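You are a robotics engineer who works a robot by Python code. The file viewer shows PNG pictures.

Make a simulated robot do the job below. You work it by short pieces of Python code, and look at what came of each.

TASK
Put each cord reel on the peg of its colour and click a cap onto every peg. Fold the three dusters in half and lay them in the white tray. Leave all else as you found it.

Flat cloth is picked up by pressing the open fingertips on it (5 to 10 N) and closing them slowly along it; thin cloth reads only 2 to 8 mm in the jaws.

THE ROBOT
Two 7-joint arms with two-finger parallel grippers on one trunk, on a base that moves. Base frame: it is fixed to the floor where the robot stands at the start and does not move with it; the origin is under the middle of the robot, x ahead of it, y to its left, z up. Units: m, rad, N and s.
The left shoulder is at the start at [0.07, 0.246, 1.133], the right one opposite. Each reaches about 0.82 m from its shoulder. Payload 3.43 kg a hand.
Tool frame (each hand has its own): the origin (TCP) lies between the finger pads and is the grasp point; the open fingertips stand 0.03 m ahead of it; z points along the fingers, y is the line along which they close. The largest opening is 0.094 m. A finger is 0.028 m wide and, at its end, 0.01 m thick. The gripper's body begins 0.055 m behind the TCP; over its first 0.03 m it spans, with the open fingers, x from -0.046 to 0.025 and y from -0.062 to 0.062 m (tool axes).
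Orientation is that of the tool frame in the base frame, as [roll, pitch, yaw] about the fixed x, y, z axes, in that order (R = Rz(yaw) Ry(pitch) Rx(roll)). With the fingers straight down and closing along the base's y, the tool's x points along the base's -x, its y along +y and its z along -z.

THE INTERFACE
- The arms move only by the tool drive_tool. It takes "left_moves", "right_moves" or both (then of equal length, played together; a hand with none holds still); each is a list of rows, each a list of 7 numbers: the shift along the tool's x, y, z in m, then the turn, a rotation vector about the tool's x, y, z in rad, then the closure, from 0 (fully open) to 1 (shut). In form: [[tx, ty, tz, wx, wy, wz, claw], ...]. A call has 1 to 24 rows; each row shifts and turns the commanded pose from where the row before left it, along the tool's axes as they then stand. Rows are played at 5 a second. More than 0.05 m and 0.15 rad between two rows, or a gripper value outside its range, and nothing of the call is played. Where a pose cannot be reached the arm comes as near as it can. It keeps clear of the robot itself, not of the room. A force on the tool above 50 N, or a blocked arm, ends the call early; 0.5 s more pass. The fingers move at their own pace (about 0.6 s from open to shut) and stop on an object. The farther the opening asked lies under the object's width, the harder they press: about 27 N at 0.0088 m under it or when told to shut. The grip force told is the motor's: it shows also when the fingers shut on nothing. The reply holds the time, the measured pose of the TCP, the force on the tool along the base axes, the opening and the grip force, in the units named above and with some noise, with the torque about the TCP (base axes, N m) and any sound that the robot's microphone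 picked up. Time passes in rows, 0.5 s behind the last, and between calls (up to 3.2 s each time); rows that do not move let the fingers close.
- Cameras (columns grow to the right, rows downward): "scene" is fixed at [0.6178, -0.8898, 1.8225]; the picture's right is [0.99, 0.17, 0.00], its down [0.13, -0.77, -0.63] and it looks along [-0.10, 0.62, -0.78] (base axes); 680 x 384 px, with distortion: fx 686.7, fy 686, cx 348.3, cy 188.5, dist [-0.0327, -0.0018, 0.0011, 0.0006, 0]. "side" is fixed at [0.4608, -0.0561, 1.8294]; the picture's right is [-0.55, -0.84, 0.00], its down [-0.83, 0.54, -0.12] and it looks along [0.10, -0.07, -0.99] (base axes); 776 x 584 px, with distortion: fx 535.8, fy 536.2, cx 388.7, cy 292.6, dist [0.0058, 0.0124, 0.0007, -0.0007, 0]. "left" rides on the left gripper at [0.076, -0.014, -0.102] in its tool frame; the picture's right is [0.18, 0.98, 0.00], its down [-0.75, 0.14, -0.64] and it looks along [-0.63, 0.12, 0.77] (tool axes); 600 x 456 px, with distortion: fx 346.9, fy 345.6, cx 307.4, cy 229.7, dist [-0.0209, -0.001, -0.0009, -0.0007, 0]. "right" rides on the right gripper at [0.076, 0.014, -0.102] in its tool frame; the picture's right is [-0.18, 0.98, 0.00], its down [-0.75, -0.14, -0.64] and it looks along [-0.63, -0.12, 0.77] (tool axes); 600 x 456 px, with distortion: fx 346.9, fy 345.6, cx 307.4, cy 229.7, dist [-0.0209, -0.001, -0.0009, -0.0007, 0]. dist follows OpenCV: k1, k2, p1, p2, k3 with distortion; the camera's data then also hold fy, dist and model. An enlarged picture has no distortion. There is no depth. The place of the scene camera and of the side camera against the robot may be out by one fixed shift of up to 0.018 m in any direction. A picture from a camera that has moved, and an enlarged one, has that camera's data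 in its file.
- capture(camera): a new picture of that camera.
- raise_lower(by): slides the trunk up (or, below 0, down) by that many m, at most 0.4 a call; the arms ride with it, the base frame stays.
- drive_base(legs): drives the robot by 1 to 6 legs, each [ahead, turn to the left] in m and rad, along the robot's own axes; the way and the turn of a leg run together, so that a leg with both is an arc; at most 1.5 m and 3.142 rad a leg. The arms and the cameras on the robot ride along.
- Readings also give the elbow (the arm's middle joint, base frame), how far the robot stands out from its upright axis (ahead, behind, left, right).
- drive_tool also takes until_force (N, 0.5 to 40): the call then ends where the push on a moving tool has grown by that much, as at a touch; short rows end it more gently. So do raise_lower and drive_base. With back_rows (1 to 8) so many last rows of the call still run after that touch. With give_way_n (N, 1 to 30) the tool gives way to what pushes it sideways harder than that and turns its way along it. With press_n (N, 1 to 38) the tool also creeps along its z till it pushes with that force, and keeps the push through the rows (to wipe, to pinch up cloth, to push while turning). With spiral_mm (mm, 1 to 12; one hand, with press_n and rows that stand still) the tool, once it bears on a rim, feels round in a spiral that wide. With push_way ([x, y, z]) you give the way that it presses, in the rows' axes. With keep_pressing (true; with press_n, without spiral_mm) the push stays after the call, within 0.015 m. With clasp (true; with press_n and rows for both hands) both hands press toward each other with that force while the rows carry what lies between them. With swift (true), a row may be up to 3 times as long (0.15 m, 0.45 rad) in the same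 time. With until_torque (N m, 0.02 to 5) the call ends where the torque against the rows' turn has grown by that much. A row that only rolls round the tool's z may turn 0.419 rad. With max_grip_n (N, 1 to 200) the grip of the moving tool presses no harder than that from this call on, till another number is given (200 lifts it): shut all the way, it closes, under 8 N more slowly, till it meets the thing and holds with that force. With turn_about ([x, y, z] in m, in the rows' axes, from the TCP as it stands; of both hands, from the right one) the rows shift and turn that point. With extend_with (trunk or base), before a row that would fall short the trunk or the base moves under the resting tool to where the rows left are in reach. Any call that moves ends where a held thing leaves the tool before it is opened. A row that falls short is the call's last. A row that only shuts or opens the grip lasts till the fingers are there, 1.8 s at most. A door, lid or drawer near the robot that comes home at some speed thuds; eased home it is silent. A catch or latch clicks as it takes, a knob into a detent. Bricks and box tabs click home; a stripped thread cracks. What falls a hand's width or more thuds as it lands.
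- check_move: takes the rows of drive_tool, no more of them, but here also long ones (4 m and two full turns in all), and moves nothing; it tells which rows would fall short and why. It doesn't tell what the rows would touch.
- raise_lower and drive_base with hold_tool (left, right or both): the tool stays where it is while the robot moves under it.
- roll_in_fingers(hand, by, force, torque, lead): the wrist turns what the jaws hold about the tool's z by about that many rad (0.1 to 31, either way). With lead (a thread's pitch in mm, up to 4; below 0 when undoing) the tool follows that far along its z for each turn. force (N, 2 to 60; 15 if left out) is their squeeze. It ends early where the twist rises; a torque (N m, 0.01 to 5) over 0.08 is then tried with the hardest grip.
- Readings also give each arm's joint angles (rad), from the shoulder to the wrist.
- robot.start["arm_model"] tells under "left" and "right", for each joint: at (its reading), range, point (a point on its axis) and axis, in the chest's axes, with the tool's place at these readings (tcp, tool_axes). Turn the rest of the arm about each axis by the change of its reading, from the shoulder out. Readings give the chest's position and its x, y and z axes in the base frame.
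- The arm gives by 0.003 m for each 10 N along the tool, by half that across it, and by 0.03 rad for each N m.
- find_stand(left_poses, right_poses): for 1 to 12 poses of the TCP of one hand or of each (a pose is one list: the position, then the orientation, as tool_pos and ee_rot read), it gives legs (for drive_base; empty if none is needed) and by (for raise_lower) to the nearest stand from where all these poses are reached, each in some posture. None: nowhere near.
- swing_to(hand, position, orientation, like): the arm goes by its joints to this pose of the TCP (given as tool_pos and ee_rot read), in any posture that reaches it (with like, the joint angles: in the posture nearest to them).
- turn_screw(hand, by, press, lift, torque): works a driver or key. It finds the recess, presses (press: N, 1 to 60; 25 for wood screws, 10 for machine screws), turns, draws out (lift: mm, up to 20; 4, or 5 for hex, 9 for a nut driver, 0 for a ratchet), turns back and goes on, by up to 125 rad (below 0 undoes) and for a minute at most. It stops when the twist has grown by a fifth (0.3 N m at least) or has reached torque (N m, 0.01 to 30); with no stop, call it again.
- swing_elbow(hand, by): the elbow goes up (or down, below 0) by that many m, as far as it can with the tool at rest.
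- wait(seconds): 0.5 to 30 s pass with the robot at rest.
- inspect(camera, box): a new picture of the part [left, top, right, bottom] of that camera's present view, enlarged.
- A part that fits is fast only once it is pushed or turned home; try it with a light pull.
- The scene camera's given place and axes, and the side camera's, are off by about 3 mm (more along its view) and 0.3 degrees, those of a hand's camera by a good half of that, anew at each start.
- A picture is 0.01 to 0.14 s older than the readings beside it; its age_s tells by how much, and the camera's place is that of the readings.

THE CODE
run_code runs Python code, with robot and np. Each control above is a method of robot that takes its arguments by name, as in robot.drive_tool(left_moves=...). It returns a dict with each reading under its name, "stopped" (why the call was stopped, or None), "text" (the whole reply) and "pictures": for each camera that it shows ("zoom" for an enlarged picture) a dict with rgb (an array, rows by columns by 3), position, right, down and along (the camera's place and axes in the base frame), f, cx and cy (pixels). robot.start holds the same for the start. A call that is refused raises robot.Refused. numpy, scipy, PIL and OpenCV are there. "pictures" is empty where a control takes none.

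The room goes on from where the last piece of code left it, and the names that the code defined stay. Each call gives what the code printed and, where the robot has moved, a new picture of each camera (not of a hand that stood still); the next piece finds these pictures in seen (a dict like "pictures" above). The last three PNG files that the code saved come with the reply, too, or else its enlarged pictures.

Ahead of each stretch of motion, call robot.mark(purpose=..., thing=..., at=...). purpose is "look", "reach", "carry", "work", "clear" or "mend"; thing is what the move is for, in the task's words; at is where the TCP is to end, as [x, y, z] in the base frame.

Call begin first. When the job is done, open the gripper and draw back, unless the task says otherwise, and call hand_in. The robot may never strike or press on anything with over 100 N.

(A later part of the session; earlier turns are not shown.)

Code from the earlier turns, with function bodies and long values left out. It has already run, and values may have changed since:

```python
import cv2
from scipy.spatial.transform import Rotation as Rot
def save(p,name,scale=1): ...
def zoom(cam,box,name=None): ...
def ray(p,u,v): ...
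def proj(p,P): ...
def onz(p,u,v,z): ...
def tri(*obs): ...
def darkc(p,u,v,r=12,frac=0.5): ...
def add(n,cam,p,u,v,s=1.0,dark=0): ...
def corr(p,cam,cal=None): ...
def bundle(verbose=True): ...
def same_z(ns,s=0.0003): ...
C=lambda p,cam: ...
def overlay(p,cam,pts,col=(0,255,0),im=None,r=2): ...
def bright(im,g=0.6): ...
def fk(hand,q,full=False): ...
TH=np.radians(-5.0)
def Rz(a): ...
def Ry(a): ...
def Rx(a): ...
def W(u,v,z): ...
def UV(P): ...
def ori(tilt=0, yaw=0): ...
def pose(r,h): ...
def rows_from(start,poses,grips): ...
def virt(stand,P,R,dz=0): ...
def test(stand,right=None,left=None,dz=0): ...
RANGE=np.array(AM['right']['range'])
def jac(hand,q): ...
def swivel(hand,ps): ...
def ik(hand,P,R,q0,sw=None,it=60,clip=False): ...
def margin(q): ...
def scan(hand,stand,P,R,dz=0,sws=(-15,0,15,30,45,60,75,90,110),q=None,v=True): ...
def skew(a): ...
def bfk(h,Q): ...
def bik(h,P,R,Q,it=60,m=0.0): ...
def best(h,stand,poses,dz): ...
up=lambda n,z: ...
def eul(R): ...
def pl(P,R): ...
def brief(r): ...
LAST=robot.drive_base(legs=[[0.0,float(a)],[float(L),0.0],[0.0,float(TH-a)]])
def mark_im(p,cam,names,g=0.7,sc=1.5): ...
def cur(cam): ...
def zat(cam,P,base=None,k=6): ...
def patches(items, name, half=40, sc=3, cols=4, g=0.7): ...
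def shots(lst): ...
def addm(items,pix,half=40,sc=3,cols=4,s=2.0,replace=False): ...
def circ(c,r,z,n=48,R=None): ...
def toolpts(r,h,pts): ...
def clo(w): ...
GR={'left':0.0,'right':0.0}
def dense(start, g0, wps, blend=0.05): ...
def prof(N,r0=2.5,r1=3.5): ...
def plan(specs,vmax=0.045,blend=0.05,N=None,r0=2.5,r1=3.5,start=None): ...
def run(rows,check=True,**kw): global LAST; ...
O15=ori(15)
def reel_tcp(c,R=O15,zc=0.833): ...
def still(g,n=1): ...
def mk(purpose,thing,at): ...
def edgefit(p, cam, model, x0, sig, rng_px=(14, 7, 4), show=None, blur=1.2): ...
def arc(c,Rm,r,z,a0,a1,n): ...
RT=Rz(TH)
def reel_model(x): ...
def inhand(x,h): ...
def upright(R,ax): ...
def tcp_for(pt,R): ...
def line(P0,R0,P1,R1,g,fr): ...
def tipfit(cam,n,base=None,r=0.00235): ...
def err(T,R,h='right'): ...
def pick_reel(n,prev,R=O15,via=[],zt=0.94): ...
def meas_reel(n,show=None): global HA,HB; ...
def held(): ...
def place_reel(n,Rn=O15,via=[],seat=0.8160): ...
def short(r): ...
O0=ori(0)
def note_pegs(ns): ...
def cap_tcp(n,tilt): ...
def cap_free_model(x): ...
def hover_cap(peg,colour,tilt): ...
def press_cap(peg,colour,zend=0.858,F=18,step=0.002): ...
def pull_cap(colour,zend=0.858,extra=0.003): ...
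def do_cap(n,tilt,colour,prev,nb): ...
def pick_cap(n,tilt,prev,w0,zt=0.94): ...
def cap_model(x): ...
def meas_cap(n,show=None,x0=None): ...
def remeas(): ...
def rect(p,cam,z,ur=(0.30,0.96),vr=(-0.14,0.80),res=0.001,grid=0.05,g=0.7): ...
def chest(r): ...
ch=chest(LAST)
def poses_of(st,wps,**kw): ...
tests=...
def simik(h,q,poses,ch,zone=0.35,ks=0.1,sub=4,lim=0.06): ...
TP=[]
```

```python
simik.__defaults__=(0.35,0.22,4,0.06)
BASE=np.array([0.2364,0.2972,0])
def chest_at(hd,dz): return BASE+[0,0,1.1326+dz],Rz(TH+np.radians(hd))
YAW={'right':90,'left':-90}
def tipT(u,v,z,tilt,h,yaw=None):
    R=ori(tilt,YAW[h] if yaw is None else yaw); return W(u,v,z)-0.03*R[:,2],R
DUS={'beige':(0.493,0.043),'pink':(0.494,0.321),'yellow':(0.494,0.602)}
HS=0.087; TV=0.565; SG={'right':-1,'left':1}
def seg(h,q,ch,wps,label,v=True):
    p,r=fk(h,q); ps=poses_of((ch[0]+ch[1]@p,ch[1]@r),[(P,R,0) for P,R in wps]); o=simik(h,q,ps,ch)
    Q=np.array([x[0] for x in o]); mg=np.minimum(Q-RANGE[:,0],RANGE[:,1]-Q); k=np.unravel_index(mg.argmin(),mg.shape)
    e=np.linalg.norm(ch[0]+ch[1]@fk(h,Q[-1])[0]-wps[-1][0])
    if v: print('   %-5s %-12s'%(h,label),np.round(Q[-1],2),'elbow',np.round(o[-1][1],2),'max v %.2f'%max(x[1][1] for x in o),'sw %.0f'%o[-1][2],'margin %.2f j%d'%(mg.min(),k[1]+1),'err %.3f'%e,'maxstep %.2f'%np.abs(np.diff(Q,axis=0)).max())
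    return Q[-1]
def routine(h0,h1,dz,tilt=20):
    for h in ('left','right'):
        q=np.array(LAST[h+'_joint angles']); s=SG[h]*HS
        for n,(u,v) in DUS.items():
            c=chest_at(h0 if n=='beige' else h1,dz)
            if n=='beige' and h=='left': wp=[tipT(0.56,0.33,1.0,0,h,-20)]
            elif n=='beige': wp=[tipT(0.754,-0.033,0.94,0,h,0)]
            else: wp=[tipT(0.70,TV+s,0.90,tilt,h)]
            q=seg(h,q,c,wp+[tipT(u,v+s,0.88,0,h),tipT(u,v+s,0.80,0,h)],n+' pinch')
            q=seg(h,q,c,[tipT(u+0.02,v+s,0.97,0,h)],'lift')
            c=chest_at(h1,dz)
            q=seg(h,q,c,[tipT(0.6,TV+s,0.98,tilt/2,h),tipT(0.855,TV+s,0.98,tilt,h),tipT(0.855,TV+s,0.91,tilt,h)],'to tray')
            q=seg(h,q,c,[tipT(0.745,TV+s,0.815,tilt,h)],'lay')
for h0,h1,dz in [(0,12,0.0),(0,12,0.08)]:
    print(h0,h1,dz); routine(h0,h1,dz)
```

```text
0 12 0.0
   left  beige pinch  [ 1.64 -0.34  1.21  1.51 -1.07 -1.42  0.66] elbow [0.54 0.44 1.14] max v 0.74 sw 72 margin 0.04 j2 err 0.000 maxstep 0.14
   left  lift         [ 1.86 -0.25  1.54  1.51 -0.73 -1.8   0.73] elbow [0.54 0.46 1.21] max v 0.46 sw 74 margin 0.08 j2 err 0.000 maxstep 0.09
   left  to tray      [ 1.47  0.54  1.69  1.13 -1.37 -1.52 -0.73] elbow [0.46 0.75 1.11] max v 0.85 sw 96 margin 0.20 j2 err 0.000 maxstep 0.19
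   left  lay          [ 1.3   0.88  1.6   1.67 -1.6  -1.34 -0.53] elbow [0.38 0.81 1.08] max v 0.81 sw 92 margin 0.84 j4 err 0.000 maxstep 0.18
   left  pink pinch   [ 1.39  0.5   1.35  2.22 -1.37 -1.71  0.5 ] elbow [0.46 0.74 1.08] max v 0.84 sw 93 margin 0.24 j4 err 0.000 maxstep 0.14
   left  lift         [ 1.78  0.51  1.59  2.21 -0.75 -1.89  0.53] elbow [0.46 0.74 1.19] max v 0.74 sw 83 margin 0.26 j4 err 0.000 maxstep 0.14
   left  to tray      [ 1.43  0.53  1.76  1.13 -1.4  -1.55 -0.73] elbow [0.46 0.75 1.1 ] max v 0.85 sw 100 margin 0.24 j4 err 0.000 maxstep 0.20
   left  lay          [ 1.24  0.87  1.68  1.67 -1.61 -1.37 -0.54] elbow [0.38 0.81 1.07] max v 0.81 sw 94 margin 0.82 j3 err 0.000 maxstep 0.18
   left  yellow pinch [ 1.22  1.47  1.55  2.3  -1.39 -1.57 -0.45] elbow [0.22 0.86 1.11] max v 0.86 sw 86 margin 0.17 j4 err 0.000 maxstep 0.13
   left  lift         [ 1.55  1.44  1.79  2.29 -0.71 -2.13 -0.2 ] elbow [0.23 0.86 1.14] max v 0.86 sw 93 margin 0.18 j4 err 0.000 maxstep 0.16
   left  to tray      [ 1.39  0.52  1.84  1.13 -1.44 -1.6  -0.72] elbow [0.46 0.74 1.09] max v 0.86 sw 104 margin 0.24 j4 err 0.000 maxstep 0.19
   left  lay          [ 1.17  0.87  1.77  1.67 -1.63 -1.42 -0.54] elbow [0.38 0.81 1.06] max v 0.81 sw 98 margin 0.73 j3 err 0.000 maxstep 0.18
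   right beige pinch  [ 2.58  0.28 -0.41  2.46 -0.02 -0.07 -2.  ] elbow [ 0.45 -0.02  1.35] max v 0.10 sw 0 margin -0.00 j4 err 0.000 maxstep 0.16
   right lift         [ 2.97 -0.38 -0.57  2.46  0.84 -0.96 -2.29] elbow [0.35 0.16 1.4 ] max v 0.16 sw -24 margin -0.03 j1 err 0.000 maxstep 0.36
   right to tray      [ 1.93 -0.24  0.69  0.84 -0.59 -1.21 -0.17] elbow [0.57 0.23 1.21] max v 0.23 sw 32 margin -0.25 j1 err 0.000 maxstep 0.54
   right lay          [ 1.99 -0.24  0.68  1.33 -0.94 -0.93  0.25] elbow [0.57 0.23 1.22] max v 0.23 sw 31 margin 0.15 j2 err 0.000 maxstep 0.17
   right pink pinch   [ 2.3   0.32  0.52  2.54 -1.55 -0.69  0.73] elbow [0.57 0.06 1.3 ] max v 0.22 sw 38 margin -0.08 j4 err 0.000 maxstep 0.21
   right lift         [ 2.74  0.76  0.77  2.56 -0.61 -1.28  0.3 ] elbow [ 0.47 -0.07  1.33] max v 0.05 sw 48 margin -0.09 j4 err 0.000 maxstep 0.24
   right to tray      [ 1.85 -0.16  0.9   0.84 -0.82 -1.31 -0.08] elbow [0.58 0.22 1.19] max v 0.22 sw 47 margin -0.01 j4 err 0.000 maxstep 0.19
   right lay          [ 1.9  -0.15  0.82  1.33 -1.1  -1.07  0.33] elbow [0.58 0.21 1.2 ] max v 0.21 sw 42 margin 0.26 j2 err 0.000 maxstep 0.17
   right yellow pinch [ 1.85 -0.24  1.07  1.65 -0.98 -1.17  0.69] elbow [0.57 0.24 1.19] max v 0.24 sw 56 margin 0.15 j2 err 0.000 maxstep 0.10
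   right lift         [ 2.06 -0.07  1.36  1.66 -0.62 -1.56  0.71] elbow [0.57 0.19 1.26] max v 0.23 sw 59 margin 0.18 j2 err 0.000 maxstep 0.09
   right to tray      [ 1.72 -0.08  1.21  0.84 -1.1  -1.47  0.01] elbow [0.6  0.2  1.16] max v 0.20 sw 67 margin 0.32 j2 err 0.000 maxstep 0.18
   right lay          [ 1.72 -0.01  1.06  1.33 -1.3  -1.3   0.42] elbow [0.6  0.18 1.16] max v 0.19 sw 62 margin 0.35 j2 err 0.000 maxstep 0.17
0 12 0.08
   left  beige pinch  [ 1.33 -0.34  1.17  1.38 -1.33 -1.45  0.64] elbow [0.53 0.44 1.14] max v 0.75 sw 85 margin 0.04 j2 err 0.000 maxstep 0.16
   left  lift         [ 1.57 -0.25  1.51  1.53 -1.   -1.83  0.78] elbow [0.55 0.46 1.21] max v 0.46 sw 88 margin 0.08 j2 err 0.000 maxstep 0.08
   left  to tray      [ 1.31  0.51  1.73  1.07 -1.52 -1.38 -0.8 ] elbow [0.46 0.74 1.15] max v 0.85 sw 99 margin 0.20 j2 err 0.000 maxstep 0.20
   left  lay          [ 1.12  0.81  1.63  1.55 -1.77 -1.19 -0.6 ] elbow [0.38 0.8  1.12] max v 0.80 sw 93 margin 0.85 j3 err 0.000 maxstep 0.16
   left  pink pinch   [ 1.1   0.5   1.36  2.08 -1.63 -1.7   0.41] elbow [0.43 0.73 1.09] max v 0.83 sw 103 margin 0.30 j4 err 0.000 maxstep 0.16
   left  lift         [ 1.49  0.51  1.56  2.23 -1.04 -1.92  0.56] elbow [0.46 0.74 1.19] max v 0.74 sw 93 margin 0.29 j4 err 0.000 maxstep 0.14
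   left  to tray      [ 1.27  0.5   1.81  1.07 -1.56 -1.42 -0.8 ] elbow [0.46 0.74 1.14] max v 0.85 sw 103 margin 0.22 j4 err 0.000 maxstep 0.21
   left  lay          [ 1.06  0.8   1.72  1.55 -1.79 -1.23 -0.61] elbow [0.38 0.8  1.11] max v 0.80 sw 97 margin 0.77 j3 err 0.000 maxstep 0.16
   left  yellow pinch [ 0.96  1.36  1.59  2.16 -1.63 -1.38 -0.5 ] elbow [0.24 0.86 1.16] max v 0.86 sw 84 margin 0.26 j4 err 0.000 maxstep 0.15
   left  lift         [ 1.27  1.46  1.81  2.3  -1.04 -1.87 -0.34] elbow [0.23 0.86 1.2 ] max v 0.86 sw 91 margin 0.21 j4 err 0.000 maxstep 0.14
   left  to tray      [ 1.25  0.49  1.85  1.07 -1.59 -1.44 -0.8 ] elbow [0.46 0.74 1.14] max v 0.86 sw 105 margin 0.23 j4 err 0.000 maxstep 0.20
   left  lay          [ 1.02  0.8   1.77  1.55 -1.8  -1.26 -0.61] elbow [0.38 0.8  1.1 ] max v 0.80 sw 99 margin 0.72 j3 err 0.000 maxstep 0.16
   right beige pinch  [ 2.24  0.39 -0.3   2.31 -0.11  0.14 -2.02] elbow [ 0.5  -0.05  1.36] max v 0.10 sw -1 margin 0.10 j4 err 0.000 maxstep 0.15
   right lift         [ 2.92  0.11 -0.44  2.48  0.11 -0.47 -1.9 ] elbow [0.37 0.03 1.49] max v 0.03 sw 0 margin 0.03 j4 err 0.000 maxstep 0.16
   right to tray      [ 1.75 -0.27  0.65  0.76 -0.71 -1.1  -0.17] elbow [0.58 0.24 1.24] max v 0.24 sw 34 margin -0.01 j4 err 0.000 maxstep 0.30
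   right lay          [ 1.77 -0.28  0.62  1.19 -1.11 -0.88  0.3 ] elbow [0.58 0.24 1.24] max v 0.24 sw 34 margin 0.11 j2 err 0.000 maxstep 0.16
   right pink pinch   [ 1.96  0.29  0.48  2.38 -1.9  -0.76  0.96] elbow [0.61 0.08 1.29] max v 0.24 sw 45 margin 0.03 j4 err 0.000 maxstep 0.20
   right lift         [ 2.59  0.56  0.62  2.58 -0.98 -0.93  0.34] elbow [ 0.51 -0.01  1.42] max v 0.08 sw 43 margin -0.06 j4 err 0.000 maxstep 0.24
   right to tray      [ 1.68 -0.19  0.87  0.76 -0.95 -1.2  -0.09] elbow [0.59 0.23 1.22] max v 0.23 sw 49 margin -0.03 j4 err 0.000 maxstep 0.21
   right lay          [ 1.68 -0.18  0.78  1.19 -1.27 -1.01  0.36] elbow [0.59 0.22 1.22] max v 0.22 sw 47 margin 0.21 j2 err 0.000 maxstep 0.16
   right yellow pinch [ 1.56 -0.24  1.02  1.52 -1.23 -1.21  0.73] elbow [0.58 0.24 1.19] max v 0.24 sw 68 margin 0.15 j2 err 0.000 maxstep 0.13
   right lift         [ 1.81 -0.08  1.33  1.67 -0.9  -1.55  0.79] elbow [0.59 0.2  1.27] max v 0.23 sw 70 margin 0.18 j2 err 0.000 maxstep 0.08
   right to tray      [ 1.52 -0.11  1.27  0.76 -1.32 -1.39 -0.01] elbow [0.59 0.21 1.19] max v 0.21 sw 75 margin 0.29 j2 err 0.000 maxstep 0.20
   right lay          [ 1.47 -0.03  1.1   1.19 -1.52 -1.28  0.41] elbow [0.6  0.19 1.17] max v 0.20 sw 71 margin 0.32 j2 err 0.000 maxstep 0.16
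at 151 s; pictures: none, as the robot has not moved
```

```python
def chest_uv(u,v,hd,dz): return W(u,v,1.1326+dz),Rz(TH+np.radians(hd))
def lift_elbow(h,q,ch,sw):
    p,r=fk(h,q); s0=np.degrees(swivel(h,fk(h,q,True)[2]))
    for s in np.linspace(s0,sw,6)[1:]: q,e,ps=ik(h,p,r,q,np.radians(s))
    return q
def routine(bu,bv,h0,h1,dz,tf=35,te=20,sw=None,hands=('left','right')):
    for h in hands:
        q=np.array(LAST[h+'_joint angles']); s=SG[h]*HS
        if h=='right': q=seg(h,q,chest(LAST),[tipT(0.754,-0.033,0.93,0,h,0)],'clear',False)
        for n,(u,v) in DUS.items():
            c=chest_uv(bu,bv,h0 if n=='beige' else h1,dz)
            wp=[] if n=='beige' else [tipT(0.72,TV+s,0.89,te,h)]
            q=seg(h,q,c,wp+[tipT(u,v+s,0.88,0,h),tipT(u,v+s,0.80,0,h)],n+' pinch')
            q=seg(h,q,c,[tipT(u+0.02,v+s,0.955,0,h)],'lift')
            c=chest_uv(bu,bv,h1,dz)
            if sw is not None and h=='left' and n=='beige': q=lift_elbow(h,q,c,sw)
            q=seg(h,q,c,[tipT(0.62,TV+s,0.975,tf/2,h),tipT(0.855,TV+s,0.975,tf,h),tipT(0.855,TV+s,0.91,tf,h)],'to tray')
            q=seg(h,q,c,[tipT(0.745,TV+s,0.815,te,h)],'lay')
for a in [(0.15,0.327,-22,15,0.0),(0.15,0.327,-30,15,0.04)]:
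    print(a); routine(*a)
```

```text
(0.15, 0.327, -22, 15, 0.0)
   left  beige pinch  [ 1.87  0.01  0.98  1.71 -1.   -1.14  0.65] elbow [0.56 0.4  1.2 ] max v 0.67 sw 55 margin 0.14 j1 err 0.000 maxstep 0.12
   left  lift         [ 2.13  0.15  1.17  1.73 -0.63 -1.45  0.6 ] elbow [0.55 0.45 1.28] max v 0.45 sw 55 margin 0.43 j2 err 0.000 maxstep 0.09
   left  to tray      [ 1.64  0.36  1.28  0.96 -1.36 -0.96 -0.88] elbow [0.41 0.73 1.14] max v 0.83 sw 75 margin 0.58 j4 err 0.000 maxstep 0.22
   left  lay          [ 1.62  0.53  1.17  1.31 -1.34 -1.07 -0.71] elbow [0.38 0.77 1.13] max v 0.77 sw 72 margin 0.79 j2 err 0.000 maxstep 0.12
   left  pink pinch   [ 1.79  0.22  1.06  1.96 -1.19 -1.25  0.19] elbow [0.42 0.69 1.18] max v 0.80 sw 66 margin 0.51 j4 err 0.000 maxstep 0.16
   left  lift         [ 2.07  0.3   1.26  1.94 -0.73 -1.52  0.12] elbow [0.38 0.71 1.26] max v 0.71 sw 62 margin 0.53 j4 err 0.000 maxstep 0.11
   left  to tray      [ 1.62  0.36  1.32  0.96 -1.38 -0.98 -0.88] elbow [0.41 0.73 1.14] max v 0.83 sw 77 margin 0.50 j4 err 0.000 maxstep 0.19
   left  lay          [ 1.6   0.54  1.2   1.31 -1.36 -1.09 -0.7 ] elbow [0.37 0.77 1.13] max v 0.77 sw 74 margin 0.79 j2 err 0.000 maxstep 0.12
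   left  yellow pinch [ 1.78  1.11  1.    2.06 -1.27 -1.41 -0.49] elbow [0.24 0.86 1.15] max v 0.86 sw 75 margin 0.42 j4 err 0.000 maxstep 0.17
   left  lift         [ 2.1   1.11  1.11  2.04 -0.8  -1.79 -0.4 ] elbow [0.22 0.86 1.2 ] max v 0.86 sw 79 margin 0.43 j4 err 0.000 maxstep 0.11
   left  to tray      [ 1.62  0.36  1.32  0.96 -1.38 -0.98 -0.88] elbow [0.41 0.73 1.14] max v 0.86 sw 77 margin 0.48 j4 err 0.000 maxstep 0.18
   left  lay          [ 1.6   0.54  1.2   1.31 -1.36 -1.09 -0.7 ] elbow [0.37 0.77 1.13] max v 0.77 sw 73 margin 0.79 j2 err 0.000 maxstep 0.12
   right beige pinch  [ 2.35 -0.01  0.08  1.94  0.   -0.48 -1.66] elbow [ 0.34 -0.01  1.31] max v 0.02 sw 3 margin 0.26 j2 err 0.000 maxstep 0.10
   right lift         [ 2.71  0.03  0.13  1.91  0.14 -0.95 -1.53] elbow [0.26 0.01 1.38] max v 0.01 sw 5 margin 0.25 j1 err 0.000 maxstep 0.11
   right to tray      [ 2.01 -0.27  0.4   0.95 -0.73 -0.87 -0.11] elbow [0.51 0.26 1.22] max v 0.26 sw 15 margin 0.04 j2 err 0.000 maxstep 0.35
   right lay          [ 1.95 -0.19  0.57  1.21 -0.82 -0.89  0.05] elbow [0.52 0.24 1.21] max v 0.26 sw 27 margin 0.15 j2 err 0.000 maxstep 0.09
   right pink pinch   [ 2.41  0.29  0.33  2.45 -1.38 -0.5   0.38] elbow [0.5  0.09 1.32] max v 0.24 sw 27 margin 0.02 j4 err 0.000 maxstep 0.19
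   right lift         [ 2.83  0.72  0.49  2.46 -0.65 -1.18  0.07] elbow [ 0.42 -0.04  1.34] max v 0.08 sw 45 margin 0.02 j4 err 0.000 maxstep 0.18
   right to tray      [ 1.92 -0.13  0.68  0.95 -1.05 -1.02  0.02] elbow [0.53 0.23 1.21] max v 0.23 sw 34 margin 0.08 j4 err 0.000 maxstep 0.16
   right lay          [ 1.87 -0.08  0.73  1.21 -1.01 -1.02  0.15] elbow [0.54 0.22 1.2 ] max v 0.23 sw 39 margin 0.28 j2 err 0.000 maxstep 0.09
   right yellow pinch [ 1.95 -0.17  0.92  1.62 -0.85 -1.04  0.48] elbow [0.52 0.25 1.22] max v 0.25 sw 46 margin 0.23 j2 err 0.000 maxstep 0.12
   right lift         [ 2.17 -0.    1.15  1.63 -0.55 -1.4   0.47] elbow [0.51 0.2  1.29] max v 0.24 sw 49 margin 0.25 j2 err 0.000 maxstep 0.08
   right to tray      [ 1.85 -0.05  0.86  0.95 -1.22 -1.13  0.07] elbow [0.54 0.22 1.19] max v 0.22 sw 46 margin 0.35 j2 err 0.000 maxstep 0.14
   right lay          [ 1.8  -0.01  0.86  1.21 -1.14 -1.12  0.2 ] elbow [0.55 0.21 1.18] max v 0.21 sw 49 margin 0.36 j2 err 0.000 maxstep 0.09
(0.15, 0.327, -30, 15, 0.04)
   left  beige pinch  [ 1.83  0.13  0.87  1.8  -1.15 -1.03  0.76] elbow [0.59 0.37 1.23] max v 0.62 sw 54 margin 0.14 j1 err 0.000 maxstep 0.13
   left  lift         [ 2.12  0.29  1.05  1.89 -0.76 -1.32  0.67] elbow [0.58 0.43 1.31] max v 0.43 sw 54 margin 0.54 j2 err 0.000 maxstep 0.09
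   left  to tray      [ 1.6   0.33  1.21  0.93 -1.36 -0.86 -0.91] elbow [0.41 0.72 1.17] max v 0.83 sw 71 margin 0.55 j4 err 0.000 maxstep 0.21
   left  lay          [ 1.58  0.48  1.09  1.25 -1.35 -0.96 -0.74] elbow [0.38 0.76 1.16] max v 0.76 sw 68 margin 0.76 j2 err 0.000 maxstep 0.11
   left  pink pinch   [ 1.74  0.16  0.98  1.9  -1.27 -1.16  0.18] elbow [0.43 0.68 1.2 ] max v 0.79 sw 64 margin 0.54 j4 err 0.000 maxstep 0.17
   left  lift         [ 2.02  0.27  1.19  1.95 -0.83 -1.42  0.1 ] elbow [0.39 0.7  1.29] max v 0.70 sw 61 margin 0.55 j4 err 0.000 maxstep 0.10
   left  to tray      [ 1.58  0.33  1.24  0.93 -1.39 -0.87 -0.9 ] elbow [0.41 0.72 1.17] max v 0.83 sw 73 margin 0.49 j4 err 0.000 maxstep 0.19
   left  lay          [ 1.56  0.49  1.13  1.25 -1.38 -0.98 -0.73] elbow [0.38 0.76 1.16] max v 0.76 sw 70 margin 0.76 j2 err 0.000 maxstep 0.11
   left  yellow pinch [ 1.75  1.04  0.9   2.   -1.36 -1.26 -0.51] elbow [0.25 0.86 1.18] max v 0.86 sw 71 margin 0.45 j4 err 0.000 maxstep 0.18
   left  lift         [ 2.09  1.09  1.    2.05 -0.92 -1.64 -0.46] elbow [0.23 0.86 1.24] max v 0.86 sw 76 margin 0.45 j4 err 0.000 maxstep 0.10
   left  to tray      [ 1.58  0.33  1.24  0.93 -1.39 -0.87 -0.9 ] elbow [0.41 0.72 1.17] max v 0.85 sw 73 margin 0.47 j4 err 0.000 maxstep 0.18
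   left  lay          [ 1.56  0.49  1.13  1.25 -1.37 -0.98 -0.73] elbow [0.38 0.76 1.16] max v 0.76 sw 70 margin 0.76 j2 err 0.000 maxstep 0.11
   right beige pinch  [ 2.17 -0.11  0.19  1.73 -0.09 -0.51 -1.57] elbow [ 0.33 -0.02  1.31] max v -0.00 sw 6 margin 0.26 j2 err 0.000 maxstep 0.10
   right lift         [ 2.52 -0.02  0.28  1.77  0.03 -0.91 -1.46] elbow [ 0.26 -0.    1.39] max v -0.00 sw 8 margin 0.30 j2 err 0.000 maxstep 0.09
   right to tray      [ 1.91 -0.26  0.42  0.91 -0.84 -0.84 -0.05] elbow [0.52 0.26 1.24] max v 0.26 sw 18 margin 0.04 j2 err 0.000 maxstep 0.29
   right lay          [ 1.83 -0.19  0.58  1.14 -0.93 -0.88  0.09] elbow [0.53 0.25 1.22] max v 0.26 sw 31 margin 0.16 j2 err 0.000 maxstep 0.08
   right pink pinch   [ 2.24  0.3   0.33  2.38 -1.63 -0.52  0.59] elbow [0.53 0.1  1.32] max v 0.24 sw 30 margin 0.06 j4 err 0.000 maxstep 0.21
   right lift         [ 2.74  0.63  0.44  2.47 -0.8  -1.    0.07] elbow [ 0.44 -0.02  1.38] max v 0.09 sw 41 margin 0.04 j4 err 0.000 maxstep 0.21
   right to tray      [ 1.84 -0.15  0.64  0.91 -1.1  -0.97  0.04] elbow [0.54 0.24 1.23] max v 0.24 sw 34 margin 0.07 j4 err 0.000 maxstep 0.16
   right lay          [ 1.77 -0.1   0.72  1.14 -1.08 -0.98  0.16] elbow [0.54 0.23 1.21] max v 0.24 sw 41 margin 0.26 j2 err 0.000 maxstep 0.08
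   right yellow pinch [ 1.82 -0.18  0.9   1.57 -0.97 -1.03  0.51] elbow [0.53 0.25 1.22] max v 0.25 sw 51 margin 0.22 j2 err 0.000 maxstep 0.14
   right lift         [ 2.06 -0.01  1.14  1.64 -0.68 -1.36  0.51] elbow [0.53 0.2  1.3 ] max v 0.25 sw 53 margin 0.24 j2 err 0.000 maxstep 0.07
   right to tray      [ 1.75 -0.06  0.88  0.91 -1.32 -1.1   0.1 ] elbow [0.55 0.22 1.21] max v 0.22 sw 49 margin 0.34 j2 err 0.000 maxstep 0.14
   right lay          [ 1.69 -0.02  0.88  1.14 -1.23 -1.1   0.21] elbow [0.55 0.21 1.19] max v 0.22 sw 53 margin 0.35 j2 err 0.000 maxstep 0.08
at 151 s; pictures: none, as the robot has not moved
```

```python
def routine(bu,bv,h0,h1,dz,tf=35,te=20,sw=15,hands=('left','right'),pink_h=None):
    for h in hands:
        q=np.array(LAST[h+'_joint angles']); s=SG[h]*HS
        if h=='right': q=seg(h,q,chest(LAST),[tipT(0.754,-0.033,0.93,0,h,0)],'clear',False)
        for n,(u,v) in DUS.items():
            c=chest_uv(bu,bv,h0 if n=='beige' else (pink_h if n=='pink' and pink_h is not None else h1),dz)
            wp=[] if n=='beige' else [tipT(0.72,TV+s,0.89,te,h)]
            q=seg(h,q,c,wp+[tipT(u,v+s,0.88,0,h)],n+' over',n!='beige')
            if h=='left' and n=='beige': q=lift_elbow(h,q,c,sw); print('   start',np.round(q,2))
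            q=seg(h,q,c,[tipT(u,v+s,0.80,0,h)],n+' pinch')
            q=seg(h,q,c,[tipT(u+0.03,v+s,0.95,5,h)],'lift')
            c=chest_uv(bu,bv,h1,dz)
            q=seg(h,q,c,[tipT(0.66,TV+s,0.975,tf*0.6,h),tipT(0.855,TV+s,0.975,tf,h),tipT(0.855,TV+s,0.91,tf,h)],'to tray')
            q=seg(h,q,c,[tipT(0.745,TV+s,0.815,te,h)],'lay')
for a in [(0.15,0.327,-30,15,0.0),(0.14,0.33,-30,15,0.04)]:
    print(a); routine(*a,sw=10,hands=('left',))
```

```text
(0.15, 0.327, -30, 15, 0.0)
   start [ 2.55 -0.22  0.62  1.92 -0.1  -0.75  0.02]
   left  beige pinch  [ 2.33 -0.3   0.55  1.86 -0.3  -0.57  0.08] elbow [0.47 0.31 1.3 ] max v 0.34 sw 12 margin 0.10 j2 err 0.000 maxstep 0.10
   left  lift         [ 2.62 -0.05  0.7   1.9  -0.26 -0.98  0.21] elbow [0.46 0.39 1.37] max v 0.39 sw 17 margin 0.14 j2 err 0.000 maxstep 0.12
   left  to tray      [ 1.88  0.21  0.73  0.96 -0.86 -0.68 -1.05] elbow [0.41 0.69 1.2 ] max v 0.75 sw 43 margin 0.35 j1 err 0.000 maxstep 0.19
   left  lay          [ 1.93  0.29  0.59  1.31 -0.88 -0.69 -0.92] elbow [0.4  0.72 1.21] max v 0.72 sw 38 margin 0.63 j2 err 0.000 maxstep 0.12
   left  pink over    [ 2.42 -0.03  0.82  2.02 -0.56 -0.85 -0.28] elbow [0.36 0.61 1.34] max v 0.73 sw 28 margin 0.37 j2 err 0.000 maxstep 0.15
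   left  pink pinch   [ 2.25 -0.17  0.71  1.96 -0.75 -0.65 -0.23] elbow [0.4  0.58 1.29] max v 0.60 sw 26 margin 0.23 j2 err 0.000 maxstep 0.09
   left  lift         [ 2.5   0.08  0.91  1.98 -0.52 -1.02 -0.25] elbow [0.34 0.63 1.35] max v 0.63 sw 31 margin 0.27 j2 err 0.000 maxstep 0.10
   left  to tray      [ 1.86  0.23  0.78  0.96 -0.92 -0.71 -1.02] elbow [0.41 0.7  1.19] max v 0.76 sw 46 margin 0.46 j1 err 0.000 maxstep 0.19
   left  lay          [ 1.91  0.33  0.65  1.31 -0.95 -0.73 -0.89] elbow [0.4  0.73 1.2 ] max v 0.73 sw 42 margin 0.65 j2 err 0.000 maxstep 0.12
   left  yellow over  [ 2.54  0.74  0.33  2.12 -0.85 -1.05 -0.76] elbow [0.25 0.8  1.3 ] max v 0.80 sw 45 margin 0.39 j4 err 0.000 maxstep 0.18
   left  yellow pinch [ 2.3   0.68  0.33  2.06 -1.07 -0.84 -0.72] elbow [0.29 0.8  1.27] max v 0.80 sw 42 margin 0.40 j4 err 0.000 maxstep 0.12
   left  lift         [ 2.67  0.76  0.39  2.08 -0.73 -1.17 -0.77] elbow [0.22 0.8  1.31] max v 0.80 sw 48 margin 0.30 j1 err 0.000 maxstep 0.11
   left  to tray      [ 1.87  0.22  0.77  0.96 -0.91 -0.7  -1.03] elbow [0.41 0.7  1.2 ] max v 0.80 sw 45 margin 0.33 j1 err 0.000 maxstep 0.19
   left  lay          [ 1.91  0.32  0.63  1.31 -0.93 -0.72 -0.9 ] elbow [0.4  0.72 1.2 ] max v 0.72 sw 41 margin 0.64 j2 err 0.000 maxstep 0.12
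(0.14, 0.33, -30, 15, 0.04)
   start [ 2.44 -0.27  0.56  1.87 -0.15 -0.66 -0.01]
   left  beige pinch  [ 2.2  -0.34  0.49  1.77 -0.36 -0.52  0.08] elbow [0.47 0.3  1.31] max v 0.32 sw 13 margin 0.06 j2 err 0.000 maxstep 0.11
   left  lift         [ 2.51 -0.08  0.67  1.87 -0.37 -0.89  0.23] elbow [0.47 0.38 1.39] max v 0.38 sw 19 margin 0.10 j2 err 0.000 maxstep 0.10
   left  to tray      [ 1.75  0.17  0.76  0.84 -0.89 -0.66 -1.09] elbow [0.41 0.69 1.2 ] max v 0.75 sw 45 margin 0.35 j2 err 0.000 maxstep 0.22
   left  lay          [ 1.8   0.26  0.62  1.19 -0.92 -0.67 -0.94] elbow [0.4  0.71 1.21] max v 0.71 sw 40 margin 0.59 j2 err 0.000 maxstep 0.12
   left  pink over    [ 2.3  -0.08  0.78  1.96 -0.68 -0.79 -0.24] elbow [0.38 0.6  1.35] max v 0.72 sw 30 margin 0.32 j2 err 0.000 maxstep 0.17
   left  pink pinch   [ 2.11 -0.2   0.67  1.86 -0.88 -0.65 -0.17] elbow [0.41 0.58 1.3 ] max v 0.59 sw 29 margin 0.20 j2 err 0.000 maxstep 0.09
   left  lift         [ 2.37  0.05  0.9   1.94 -0.67 -0.97 -0.18] elbow [0.35 0.63 1.37] max v 0.63 sw 34 margin 0.24 j2 err 0.000 maxstep 0.09
   left  to tray      [ 1.73  0.19  0.85  0.84 -0.98 -0.7  -1.05] elbow [0.41 0.69 1.2 ] max v 0.76 sw 50 margin 0.48 j2 err 0.000 maxstep 0.21
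   left  lay          [ 1.77  0.3   0.7   1.19 -1.01 -0.72 -0.89] elbow [0.4  0.72 1.21] max v 0.72 sw 45 margin 0.61 j2 err 0.000 maxstep 0.12
   left  yellow over  [ 2.37  0.73  0.39  2.07 -0.97 -0.99 -0.71] elbow [0.27 0.81 1.31] max v 0.81 sw 46 margin 0.45 j4 err 0.000 maxstep 0.20
   left  yellow pinch [ 2.13  0.65  0.39  1.97 -1.16 -0.8  -0.68] elbow [0.31 0.8  1.28] max v 0.81 sw 42 margin 0.47 j4 err 0.000 maxstep 0.12
   left  lift         [ 2.52  0.76  0.44  2.05 -0.85 -1.09 -0.74] elbow [0.24 0.81 1.34] max v 0.81 sw 49 margin 0.44 j1 err 0.000 maxstep 0.12
   left  to tray      [ 1.73  0.19  0.83  0.84 -0.96 -0.69 -1.06] elbow [0.41 0.69 1.2 ] max v 0.80 sw 49 margin 0.47 j1 err 0.000 maxstep 0.21
   left  lay          [ 1.77  0.29  0.69  1.19 -0.99 -0.71 -0.9 ] elbow [0.4  0.72 1.21] max v 0.72 sw 44 margin 0.61 j2 err 0.000 maxstep 0.12
at 151 s; pictures: none, as the robot has not moved
```

```python
def routine(bu,bv,hd,h1,dz,tf=35,te=20,sw=15,hands=('left','right')):
    for h in hands:
        q=np.array(LAST[h+'_joint angles']); s=SG[h]*HS
        if h=='right': q=seg(h,q,chest(LAST),[tipT(0.754,-0.033,0.93,0,h,0)],'clear',False)
        for n,(u,v) in DUS.items():
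            c=chest_uv(bu,bv,hd[n],dz)
            q=seg(h,q,c,[tipT(u,v+s,0.88,0,h)],n+' over',n!='beige' or h=='right')
            if h=='left' and n=='beige': q=lift_elbow(h,q,c,sw); print('   start',np.round(q,2))
            q=seg(h,q,c,[tipT(u,v+s,0.80,0,h)],n+' pinch')
            q=seg(h,q,c,[tipT(u+0.02,v+s,0.95,5,h)],'lift')
            c=chest_uv(bu,bv,h1,dz)
            q=seg(h,q,c,[tipT(0.66,TV+s,0.975,tf*0.6,h),tipT(0.855,TV+s,0.975,tf,h),tipT(0.855,TV+s,0.91,tf,h)],'to tray')
            q=seg(h,q,c,[tipT(0.745,TV+s,0.815,te,h)],'lay')
            q=seg(h,q,c,[tipT(0.72,TV+s,0.90,te,h),tipT(0.60,TV+s-0.05,0.90,5,h)],'back',False)
for a in [(0.14,0.33,{'beige':-42,'pink':-5,'yellow':17},17,0.0)]:
    print(a); routine(*a,sw=-3)
```

```text
(0.14, 0.33, {'beige': -42, 'pink': -5, 'yellow': 17}, 17, 0.0)
   start [ 2.7  -0.26  0.39  2.1   0.26 -0.63 -0.31]
   left  beige pinch  [ 2.44 -0.3   0.34  2.04  0.09 -0.41 -0.27] elbow [0.44 0.26 1.32] max v 0.29 sw 0 margin 0.10 j2 err 0.000 maxstep 0.12
   left  lift         [ 2.83 -0.08  0.46  2.1  -0.01 -0.83  0.01] elbow [0.42 0.36 1.4 ] max v 0.36 sw 4 margin 0.12 j2 err 0.000 maxstep 0.12
   left  to tray      [ 1.83  0.07  0.66  0.79 -0.65 -0.71 -1.18] elbow [0.41 0.67 1.19] max v 0.72 sw 38 margin 0.16 j1 err 0.000 maxstep 0.22
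   left  lay          [ 1.92  0.16  0.53  1.19 -0.68 -0.68 -1.06] elbow [0.39 0.7  1.21] max v 0.70 sw 32 margin 0.49 j2 err 0.000 maxstep 0.14
   left  pink over    [ 2.66  0.08  0.51  2.31 -0.45 -0.6  -0.36] elbow [0.39 0.56 1.38] max v 0.60 sw 16 margin 0.21 j4 err 0.000 maxstep 0.13
   left  pink pinch   [ 2.45 -0.12  0.42  2.24 -0.6  -0.32 -0.35] elbow [0.43 0.5  1.34] max v 0.54 sw 11 margin 0.22 j4 err 0.000 maxstep 0.14
   left  lift         [ 2.82  0.22  0.57  2.3  -0.43 -0.82 -0.27] elbow [0.35 0.61 1.4 ] max v 0.61 sw 20 margin 0.15 j1 err 0.000 maxstep 0.14
   left  to tray      [ 1.81  0.11  0.76  0.79 -0.77 -0.74 -1.14] elbow [0.41 0.68 1.18] max v 0.74 sw 44 margin 0.17 j1 err 0.000 maxstep 0.22
   left  lay          [ 1.88  0.21  0.62  1.19 -0.8  -0.73 -0.98] elbow [0.39 0.71 1.2 ] max v 0.71 sw 38 margin 0.53 j2 err 0.000 maxstep 0.14
   left  yellow over  [ 2.5   0.6   0.35  2.06 -0.75 -0.98 -0.84] elbow [0.25 0.78 1.31] max v 0.78 sw 39 margin 0.46 j4 err 0.000 maxstep 0.10
   left  yellow pinch [ 2.28  0.53  0.33  1.99 -0.94 -0.77 -0.81] elbow [0.3  0.78 1.28] max v 0.78 sw 36 margin 0.47 j4 err 0.000 maxstep 0.11
   left  lift         [ 2.66  0.64  0.39  2.05 -0.65 -1.09 -0.85] elbow [0.22 0.78 1.33] max v 0.78 sw 42 margin 0.31 j1 err 0.000 maxstep 0.12
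   left  to tray      [ 1.81  0.1   0.75  0.79 -0.76 -0.74 -1.14] elbow [0.41 0.68 1.18] max v 0.78 sw 43 margin 0.33 j1 err 0.000 maxstep 0.21
   left  lay          [ 1.89  0.21  0.61  1.19 -0.8  -0.73 -0.99] elbow [0.39 0.71 1.2 ] max v 0.71 sw 38 margin 0.53 j2 err 0.000 maxstep 0.14
   right beige over   [ 2.31 -0.12  0.48  1.55 -0.12 -0.97 -1.37] elbow [ 0.23 -0.02  1.31] max v -0.01 sw 16 margin 0.26 j2 err 0.000 maxstep 0.08
   right beige pinch  [ 2.12 -0.15  0.44  1.49 -0.25 -0.82 -1.36] elbow [ 0.26 -0.03  1.26] max v -0.02 sw 17 margin 0.25 j2 err 0.000 maxstep 0.09
   right lift         [ 2.4  -0.01  0.58  1.54 -0.16 -1.06 -1.3 ] elbow [ 0.2  -0.03  1.33] max v -0.03 sw 21 margin 0.27 j2 err 0.000 maxstep 0.09
   right to tray      [ 2.03 -0.25  0.33  0.97 -0.66 -0.82 -0.15] elbow [0.51 0.27 1.23] max v 0.27 sw 11 margin 0.07 j2 err 0.000 maxstep 0.15
   right lay          [ 1.98 -0.18  0.5   1.23 -0.76 -0.84 -0.  ] elbow [0.52 0.26 1.22] max v 0.27 sw 22 margin 0.16 j2 err 0.000 maxstep 0.09
   right pink over    [ 2.4   0.24  0.74  2.18 -0.76 -0.89 -0.09] elbow [0.39 0.01 1.33] max v 0.04 sw 36 margin 0.34 j4 err 0.000 maxstep 0.12
   right pink pinch   [ 2.24  0.09  0.63  2.11 -0.99 -0.68 -0.02] elbow [0.43 0.05 1.29] max v 0.05 sw 32 margin 0.35 j4 err 0.000 maxstep 0.11
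   right lift         [ 2.56  0.32  0.81  2.17 -0.64 -1.03 -0.11] elbow [ 0.35 -0.01  1.36] max v 0.04 sw 36 margin 0.33 j4 err 0.000 maxstep 0.10
   right to tray      [ 1.97 -0.13  0.56  0.97 -0.94 -0.94 -0.02] elbow [0.52 0.24 1.22] max v 0.24 sw 26 margin 0.27 j2 err 0.000 maxstep 0.15
   right lay          [ 1.93 -0.09  0.62  1.23 -0.92 -0.93  0.09] elbow [0.53 0.24 1.21] max v 0.24 sw 32 margin 0.28 j2 err 0.000 maxstep 0.09
   right yellow over  [ 2.22 -0.11  0.92  1.71 -0.57 -1.07  0.36] elbow [0.49 0.24 1.29] max v 0.24 sw 37 margin 0.29 j2 err 0.000 maxstep 0.09
   right yellow pinch [ 2.04 -0.18  0.83  1.65 -0.76 -0.94  0.39] elbow [0.51 0.26 1.24] max v 0.26 sw 39 margin 0.22 j2 err 0.000 maxstep 0.08
   right lift         [ 2.3  -0.02  1.03  1.71 -0.56 -1.26  0.44] elbow [0.49 0.21 1.31] max v 0.26 sw 39 margin 0.24 j2 err 0.000 maxstep 0.09
   right to tray      [ 1.91 -0.05  0.73  0.97 -1.12 -1.04  0.04] elbow [0.54 0.23 1.21] max v 0.23 sw 38 margin 0.35 j2 err 0.000 maxstep 0.14
   right lay          [ 1.87 -0.02  0.74  1.23 -1.04 -1.02  0.15] elbow [0.54 0.22 1.2 ] max v 0.23 sw 41 margin 0.36 j2 err 0.000 maxstep 0.09
at 151 s; pictures: none, as the robot has not moved
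```

```python
def routine(stands,lay,dz,tf=35,te=20,sw=15,hands=('left','right'),swy=None):
    for h in hands:
        q=np.array(LAST[h+'_joint angles']); s=SG[h]*HS
        for n,(u,v) in DUS.items():
            c=chest_uv(*stands[n],dz)
            if n=='yellow' and swy is not None and h=='left': q=lift_elbow(h,q,c,swy)
            q=seg(h,q,c,[tipT(u,v+s,0.86,0,h)],n+' over',n!='beige' or h=='right')
            if h=='left' and n=='beige': q=lift_elbow(h,q,c,sw); print('   start',np.round(q,2))
            q=seg(h,q,c,[tipT(u,v+s,0.80,0,h)],n+' pinch')
            q=seg(h,q,c,[tipT(u+0.02,v+s,0.945,0,h)],'lift')
            c=chest_uv(*lay,dz)
            q=seg(h,q,c,[tipT(0.66,TV+s,0.97,tf*0.6,h),tipT(0.85,TV+s,0.97,tf,h),tipT(0.85,TV+s,0.91,tf,h)],'to tray')
            q=seg(h,q,c,[tipT(0.745,TV+s,0.815,te,h)],'lay')
            q=seg(h,q,c,[tipT(0.72,TV+s,0.89,te,h)],'back',False)
lay=(0.165,0.295,18)
routine({'beige':(0.21,0.317,-38),'pink':lay,'yellow':lay},lay,0.06,sw=12,swy=10)
routine({'beige':(0.21,0.317,-38),'pink':(0.165,0.295,3),'yellow':lay},lay,0.06,sw=12,hands=('left',))
```

```text
start [ 2.43 -0.27  0.59  2.1  -0.48 -0.42  0.38]
   left  beige pinch  [ 2.24 -0.37  0.51  2.01 -0.7  -0.31  0.52] elbow [0.52 0.24 1.34] max v 0.25 sw 12 margin 0.03 j2 err 0.000 maxstep 0.14
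   left  lift         [ 2.5   0.07  0.72  2.14 -0.56 -0.79  0.54] elbow [0.57 0.35 1.41] max v 0.35 sw 26 margin 0.09 j2 err 0.000 maxstep 0.14
   left  to tray      [ 1.71  0.24  0.86  0.91 -1.05 -0.64 -1.08] elbow [0.41 0.68 1.21] max v 0.75 sw 52 margin 0.37 j4 err 0.000 maxstep 0.19
   left  lay          [ 1.71  0.33  0.73  1.18 -1.06 -0.7  -0.96] elbow [0.4  0.71 1.21] max v 0.71 sw 47 margin 0.66 j2 err 0.000 maxstep 0.10
   left  pink over    [ 2.16 -0.01  0.77  2.02 -0.97 -0.78 -0.1 ] elbow [0.4  0.61 1.34] max v 0.73 sw 37 margin 0.39 j2 err 0.000 maxstep 0.12
   left  pink pinch   [ 2.02 -0.11  0.67  1.93 -1.12 -0.67 -0.05] elbow [0.43 0.59 1.3 ] max v 0.59 sw 35 margin 0.29 j2 err 0.000 maxstep 0.05
   left  lift         [ 2.27  0.13  0.91  2.01 -0.74 -1.03 -0.18] elbow [0.37 0.64 1.37] max v 0.64 sw 41 margin 0.32 j2 err 0.000 maxstep 0.12
   left  to tray      [ 1.69  0.26  0.91  0.91 -1.09 -0.66 -1.06] elbow [0.41 0.69 1.21] max v 0.76 sw 54 margin 0.49 j4 err 0.000 maxstep 0.19
   left  lay          [ 1.69  0.35  0.78  1.18 -1.1  -0.72 -0.94] elbow [0.4  0.71 1.21] max v 0.71 sw 50 margin 0.68 j2 err 0.000 maxstep 0.10
   left  yellow over  [ 2.39  0.15 -0.01  2.03 -0.18 -0.43 -1.61] elbow [0.35 0.66 1.38] max v 0.66 sw 6 margin 0.44 j2 err 0.000 maxstep 0.12
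   left  yellow pinch [ 2.19  0.13 -0.    1.94 -0.22 -0.3  -1.63] elbow [0.38 0.66 1.34] max v 0.66 sw 5 margin 0.53 j2 err 0.000 maxstep 0.07
   left  lift         [ 2.61  0.16  0.02  2.01 -0.08 -0.7  -1.55] elbow [0.3  0.65 1.42] max v 0.66 sw 9 margin 0.36 j1 err 0.000 maxstep 0.12
   left  to tray      [ 1.87 -0.02  0.26  0.91 -0.09 -0.44 -1.59] elbow [0.43 0.63 1.25] max v 0.65 sw 14 margin 0.37 j1 err 0.000 maxstep 0.19
   left  lay          [ 1.88 -0.01  0.18  1.18 -0.1  -0.43 -1.56] elbow [0.43 0.63 1.25] max v 0.63 sw 10 margin 0.39 j2 err 0.000 maxstep 0.10
   right beige over   [ 2.33 -0.14  0.31  1.89 -0.17 -0.53 -1.51] elbow [ 0.32 -0.02  1.37] max v -0.02 sw 8 margin 0.26 j2 err 0.000 maxstep 0.10
   right beige pinch  [ 2.15 -0.18  0.26  1.8  -0.25 -0.42 -1.5 ] elbow [ 0.35 -0.03  1.32] max v -0.03 sw 8 margin 0.22 j2 err 0.000 maxstep 0.06
   right lift         [ 2.49 -0.03  0.41  1.87 -0.15 -0.8  -1.4 ] elbow [ 0.28 -0.03  1.41] max v -0.03 sw 13 margin 0.24 j2 err 0.000 maxstep 0.11
   right to tray      [ 1.88 -0.26  0.44  0.94 -0.94 -0.87  0.09] elbow [0.54 0.25 1.25] max v 0.25 sw 20 margin 0.04 j2 err 0.000 maxstep 0.27
   right lay          [ 1.76 -0.18  0.62  1.1  -1.01 -0.92  0.19] elbow [0.55 0.24 1.22] max v 0.25 sw 34 margin 0.16 j2 err 0.000 maxstep 0.06
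   right pink over    [ 2.34  0.36  0.44  2.47 -1.45 -0.64  0.6 ] elbow [0.54 0.06 1.36] max v 0.21 sw 36 margin 0.04 j4 err 0.000 maxstep 0.18
   right pink pinch   [ 2.11  0.3   0.41  2.36 -1.75 -0.62  0.83] elbow [0.57 0.09 1.31] max v 0.09 sw 36 margin 0.11 j4 err 0.000 maxstep 0.09
   right lift         [ 2.62  0.56  0.49  2.5  -0.95 -0.89  0.26] elbow [ 0.49 -0.01  1.4 ] max v 0.09 sw 40 margin 0.02 j4 err 0.000 maxstep 0.26
   right to tray      [ 1.82 -0.15  0.65  0.94 -1.16 -0.99  0.17] elbow [0.56 0.23 1.24] max v 0.23 sw 35 margin 0.05 j4 err 0.000 maxstep 0.16
   right lay          [ 1.71 -0.11  0.74  1.1  -1.14 -1.01  0.24] elbow [0.56 0.22 1.21] max v 0.23 sw 44 margin 0.26 j2 err 0.000 maxstep 0.06
   right yellow over  [ 1.86 -0.16  1.    1.57 -0.92 -1.16  0.6 ] elbow [0.55 0.23 1.26] max v 0.23 sw 54 margin 0.24 j2 err 0.000 maxstep 0.06
   right yellow pinch [ 1.7  -0.19  0.94  1.48 -1.05 -1.1   0.6 ] elbow [0.55 0.24 1.21] max v 0.24 sw 57 margin 0.21 j2 err 0.000 maxstep 0.06
   right lift         [ 1.93 -0.04  1.17  1.59 -0.79 -1.39  0.62] elbow [0.56 0.2  1.28] max v 0.24 sw 59 margin 0.23 j2 err 0.000 maxstep 0.08
   right to tray      [ 1.7  -0.04  0.93  0.94 -1.4  -1.16  0.22] elbow [0.57 0.21 1.21] max v 0.21 sw 53 margin 0.36 j2 err 0.000 maxstep 0.14
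   right lay          [ 1.61 -0.02  0.94  1.1  -1.31 -1.15  0.3 ] elbow [0.57 0.2  1.19] max v 0.20 sw 58 margin 0.37 j2 err 0.000 maxstep 0.06
   start [ 2.43 -0.27  0.59  2.1  -0.48 -0.42  0.38]
   left  beige pinch  [ 2.24 -0.37  0.51  2.01 -0.7  -0.31  0.52] elbow [0.52 0.24 1.34] max v 0.25 sw 12 margin 0.03 j2 err 0.000 maxstep 0.14
   left  lift         [ 2.5   0.07  0.72  2.14 -0.56 -0.79  0.54] elbow [0.57 0.35 1.41] max v 0.35 sw 26 margin 0.09 j2 err 0.000 maxstep 0.14
   left  to tray      [ 1.71  0.24  0.86  0.91 -1.05 -0.64 -1.08] elbow [0.41 0.68 1.21] max v 0.75 sw 52 margin 0.37 j4 err 0.000 maxstep 0.19
   left  lay          [ 1.71  0.33  0.73  1.18 -1.06 -0.7  -0.96] elbow [0.4  0.71 1.21] max v 0.71 sw 47 margin 0.66 j2 err 0.000 maxstep 0.10
   left  pink over    [ 2.28  0.15  0.58  2.25 -1.14 -0.63  0.1 ] elbow [0.45 0.59 1.36] max v 0.66 sw 32 margin 0.26 j4 err 0.000 maxstep 0.14
   left  pink pinch   [ 2.13  0.02  0.49  2.15 -1.36 -0.48  0.24] elbow [0.48 0.55 1.32] max v 0.56 sw 28 margin 0.32 j4 err 0.000 maxstep 0.08
   left  lift         [ 2.45  0.34  0.7   2.26 -0.81 -0.91 -0.07] elbow [0.41 0.63 1.39] max v 0.63 sw 38 margin 0.26 j4 err 0.000 maxstep 0.16
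   left  to tray      [ 1.7   0.25  0.88  0.91 -1.06 -0.65 -1.08] elbow [0.41 0.69 1.21] max v 0.76 sw 53 margin 0.28 j4 err 0.000 maxstep 0.19
   left  lay          [ 1.71  0.34  0.75  1.18 -1.07 -0.7  -0.95] elbow [0.4  0.71 1.21] max v 0.71 sw 48 margin 0.67 j2 err 0.000 maxstep 0.10
   left  yellow over  [ 2.25  0.79  0.4   2.02 -1.1  -0.95 -0.76] elbow [0.27 0.8  1.3 ] max v 0.80 sw 48 margin 0.49 j4 err 0.000 maxstep 0.12
   left  yellow pinch [ 2.06  0.73  0.41  1.94 -1.23 -0.81 -0.74] elbow [0.3  0.79 1.27] max v 0.79 sw 45 margin 0.54 j4 err 0.000 maxstep 0.07
   left  lift         [ 2.44  0.8   0.45  2.01 -0.85 -1.18 -0.8 ] elbow [0.24 0.79 1.34] max v 0.79 sw 51 margin 0.50 j4 err 0.000 maxstep 0.11
   left  to tray      [ 1.71  0.24  0.86  0.91 -1.05 -0.64 -1.08] elbow [0.41 0.68 1.21] max v 0.79 sw 52 margin 0.52 j4 err 0.000 maxstep 0.19
   left  lay          [ 1.72  0.33  0.73  1.18 -1.06 -0.69 -0.96] elbow [0.4  0.71 1.21] max v 0.71 sw 47 margin 0.66 j2 err 0.000 maxstep 0.10
at 151 s; pictures: none, as the robot has not moved
```

```python
import io,contextlib
def trial(st,dz,sw):
    h='left'; s=HS; u,v=DUS['beige']; c=chest_uv(*st,dz); q=np.array(LAST['left_joint angles'])
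    q=seg(h,q,c,[tipT(u,v+s,0.86,0,h)],'',False); q=lift_elbow(h,q,c,sw); print(st,dz,sw,np.round(q,2))
    q=seg(h,q,c,[tipT(u,v+s,0.80,0,h)],'pinch',False); q=seg(h,q,c,[tipT(u+0.02,v+s,0.945,0,h)],'lift')
    c=chest_uv(*lay,dz)
    q=seg(h,q,c,[tipT(0.66,TV+s,0.97,21,h),tipT(0.85,TV+s,0.97,35,h),tipT(0.85,TV+s,0.91,35,h)],'to tray')
for st,sw in [((0.21,0.317,-45),0),((0.18,0.33,-45),-3),((0.165,0.335,-50),-8),((0.165,0.335,-42),0)]:
    for dz in (0.03,0.06): trial(st,dz,sw)
```

```text
(0.21, 0.317, -45) 0.03 0 [ 2.64 -0.31  0.52  2.24  0.09 -0.37 -0.09]
   left  lift         [ 2.78  0.    0.57  2.26 -0.16 -0.7   0.22] elbow [0.51 0.34 1.42] max v 0.34 sw 11 margin 0.06 j2 err 0.000 maxstep 0.14
   left  to tray      [ 1.83  0.21  0.71  0.95 -0.85 -0.62 -1.14] elbow [0.41 0.68 1.21] max v 0.72 sw 43 margin 0.20 j1 err 0.000 maxstep 0.18
(0.21, 0.317, -45) 0.06 0 [ 2.54 -0.37  0.48  2.21  0.07 -0.28 -0.12]
   left  lift         [ 2.68 -0.    0.56  2.26 -0.33 -0.62  0.31] elbow [0.53 0.32 1.44] max v 0.32 sw 14 margin 0.03 j2 err 0.000 maxstep 0.13
   left  to tray      [ 1.75  0.2   0.73  0.91 -0.9  -0.59 -1.14] elbow [0.42 0.68 1.22] max v 0.72 sw 44 margin 0.27 j4 err 0.000 maxstep 0.19
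(0.18, 0.33, -45) 0.03 -3 [ 2.61 -0.33  0.42  2.17  0.25 -0.42 -0.28]
   left  lift         [ 2.77 -0.06  0.47  2.18 -0.02 -0.71  0.03] elbow [0.47 0.34 1.42] max v 0.34 sw 7 margin 0.07 j2 err 0.000 maxstep 0.13
   left  to tray      [ 1.86  0.17  0.62  0.95 -0.72 -0.58 -1.21] elbow [0.42 0.67 1.22] max v 0.70 sw 37 margin 0.21 j1 err 0.000 maxstep 0.18
(0.18, 0.33, -45) 0.06 -3 [ 2.51 -0.37  0.39  2.13  0.26 -0.34 -0.33]
   left  lift         [ 2.68 -0.07  0.47  2.18 -0.14 -0.62  0.08] elbow [0.49 0.32 1.44] max v 0.32 sw 9 margin 0.05 j2 err 0.000 maxstep 0.12
   left  to tray      [ 1.79  0.16  0.63  0.91 -0.77 -0.54 -1.21] elbow [0.42 0.67 1.23] max v 0.70 sw 38 margin 0.30 j1 err 0.000 maxstep 0.19
(0.165, 0.335, -50) 0.03 -8 [ 2.63 -0.35  0.3   2.22  0.5  -0.41 -0.53]
   left  lift         [ 2.84 -0.13  0.32  2.23  0.22 -0.68 -0.22] elbow [0.43 0.32 1.43] max v 0.32 sw -1 margin 0.07 j2 err 0.000 maxstep 0.14
   left  to tray      [ 1.89  0.11  0.5   0.95 -0.53 -0.53 -1.31] elbow [0.42 0.66 1.23] max v 0.68 sw 29 margin 0.14 j1 err 0.000 maxstep 0.19
(0.165, 0.335, -50) 0.06 -8 [ 2.52 -0.38  0.28  2.18  0.56 -0.33 -0.63]
   left  lift         [ 2.75 -0.16  0.31  2.23  0.21 -0.58 -0.26] elbow [0.44 0.3  1.44] max v 0.30 sw -2 margin 0.06 j2 err 0.000 maxstep 0.14
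   left  to tray      [ 1.83  0.09  0.48  0.91 -0.53 -0.49 -1.33] elbow [0.42 0.65 1.24] max v 0.67 sw 28 margin 0.22 j1 err 0.000 maxstep 0.19
(0.165, 0.335, -42) 0.03 0 [ 2.56 -0.31  0.43  2.08  0.12 -0.47 -0.19]
   left  lift         [ 2.71 -0.05  0.49  2.09 -0.06 -0.76  0.04] elbow [0.47 0.35 1.41] max v 0.35 sw 9 margin 0.08 j2 err 0.000 maxstep 0.12
   left  to tray      [ 1.86  0.17  0.63  0.95 -0.73 -0.58 -1.2 ] elbow [0.42 0.67 1.22] max v 0.71 sw 37 margin 0.27 j1 err 0.000 maxstep 0.19
(0.165, 0.335, -42) 0.06 0 [ 2.47 -0.35  0.4   2.05  0.1  -0.4  -0.21]
   left  lift         [ 2.61 -0.06  0.49  2.09 -0.18 -0.68  0.1 ] elbow [0.49 0.34 1.43] max v 0.34 sw 11 margin 0.07 j2 err 0.000 maxstep 0.12
   left  to tray      [ 1.78  0.17  0.65  0.91 -0.79 -0.55 -1.19] elbow [0.42 0.67 1.23] max v 0.71 sw 39 margin 0.35 j2 err 0.000 maxstep 0.19
at 151 s; pictures: none, as the robot has not moved
```

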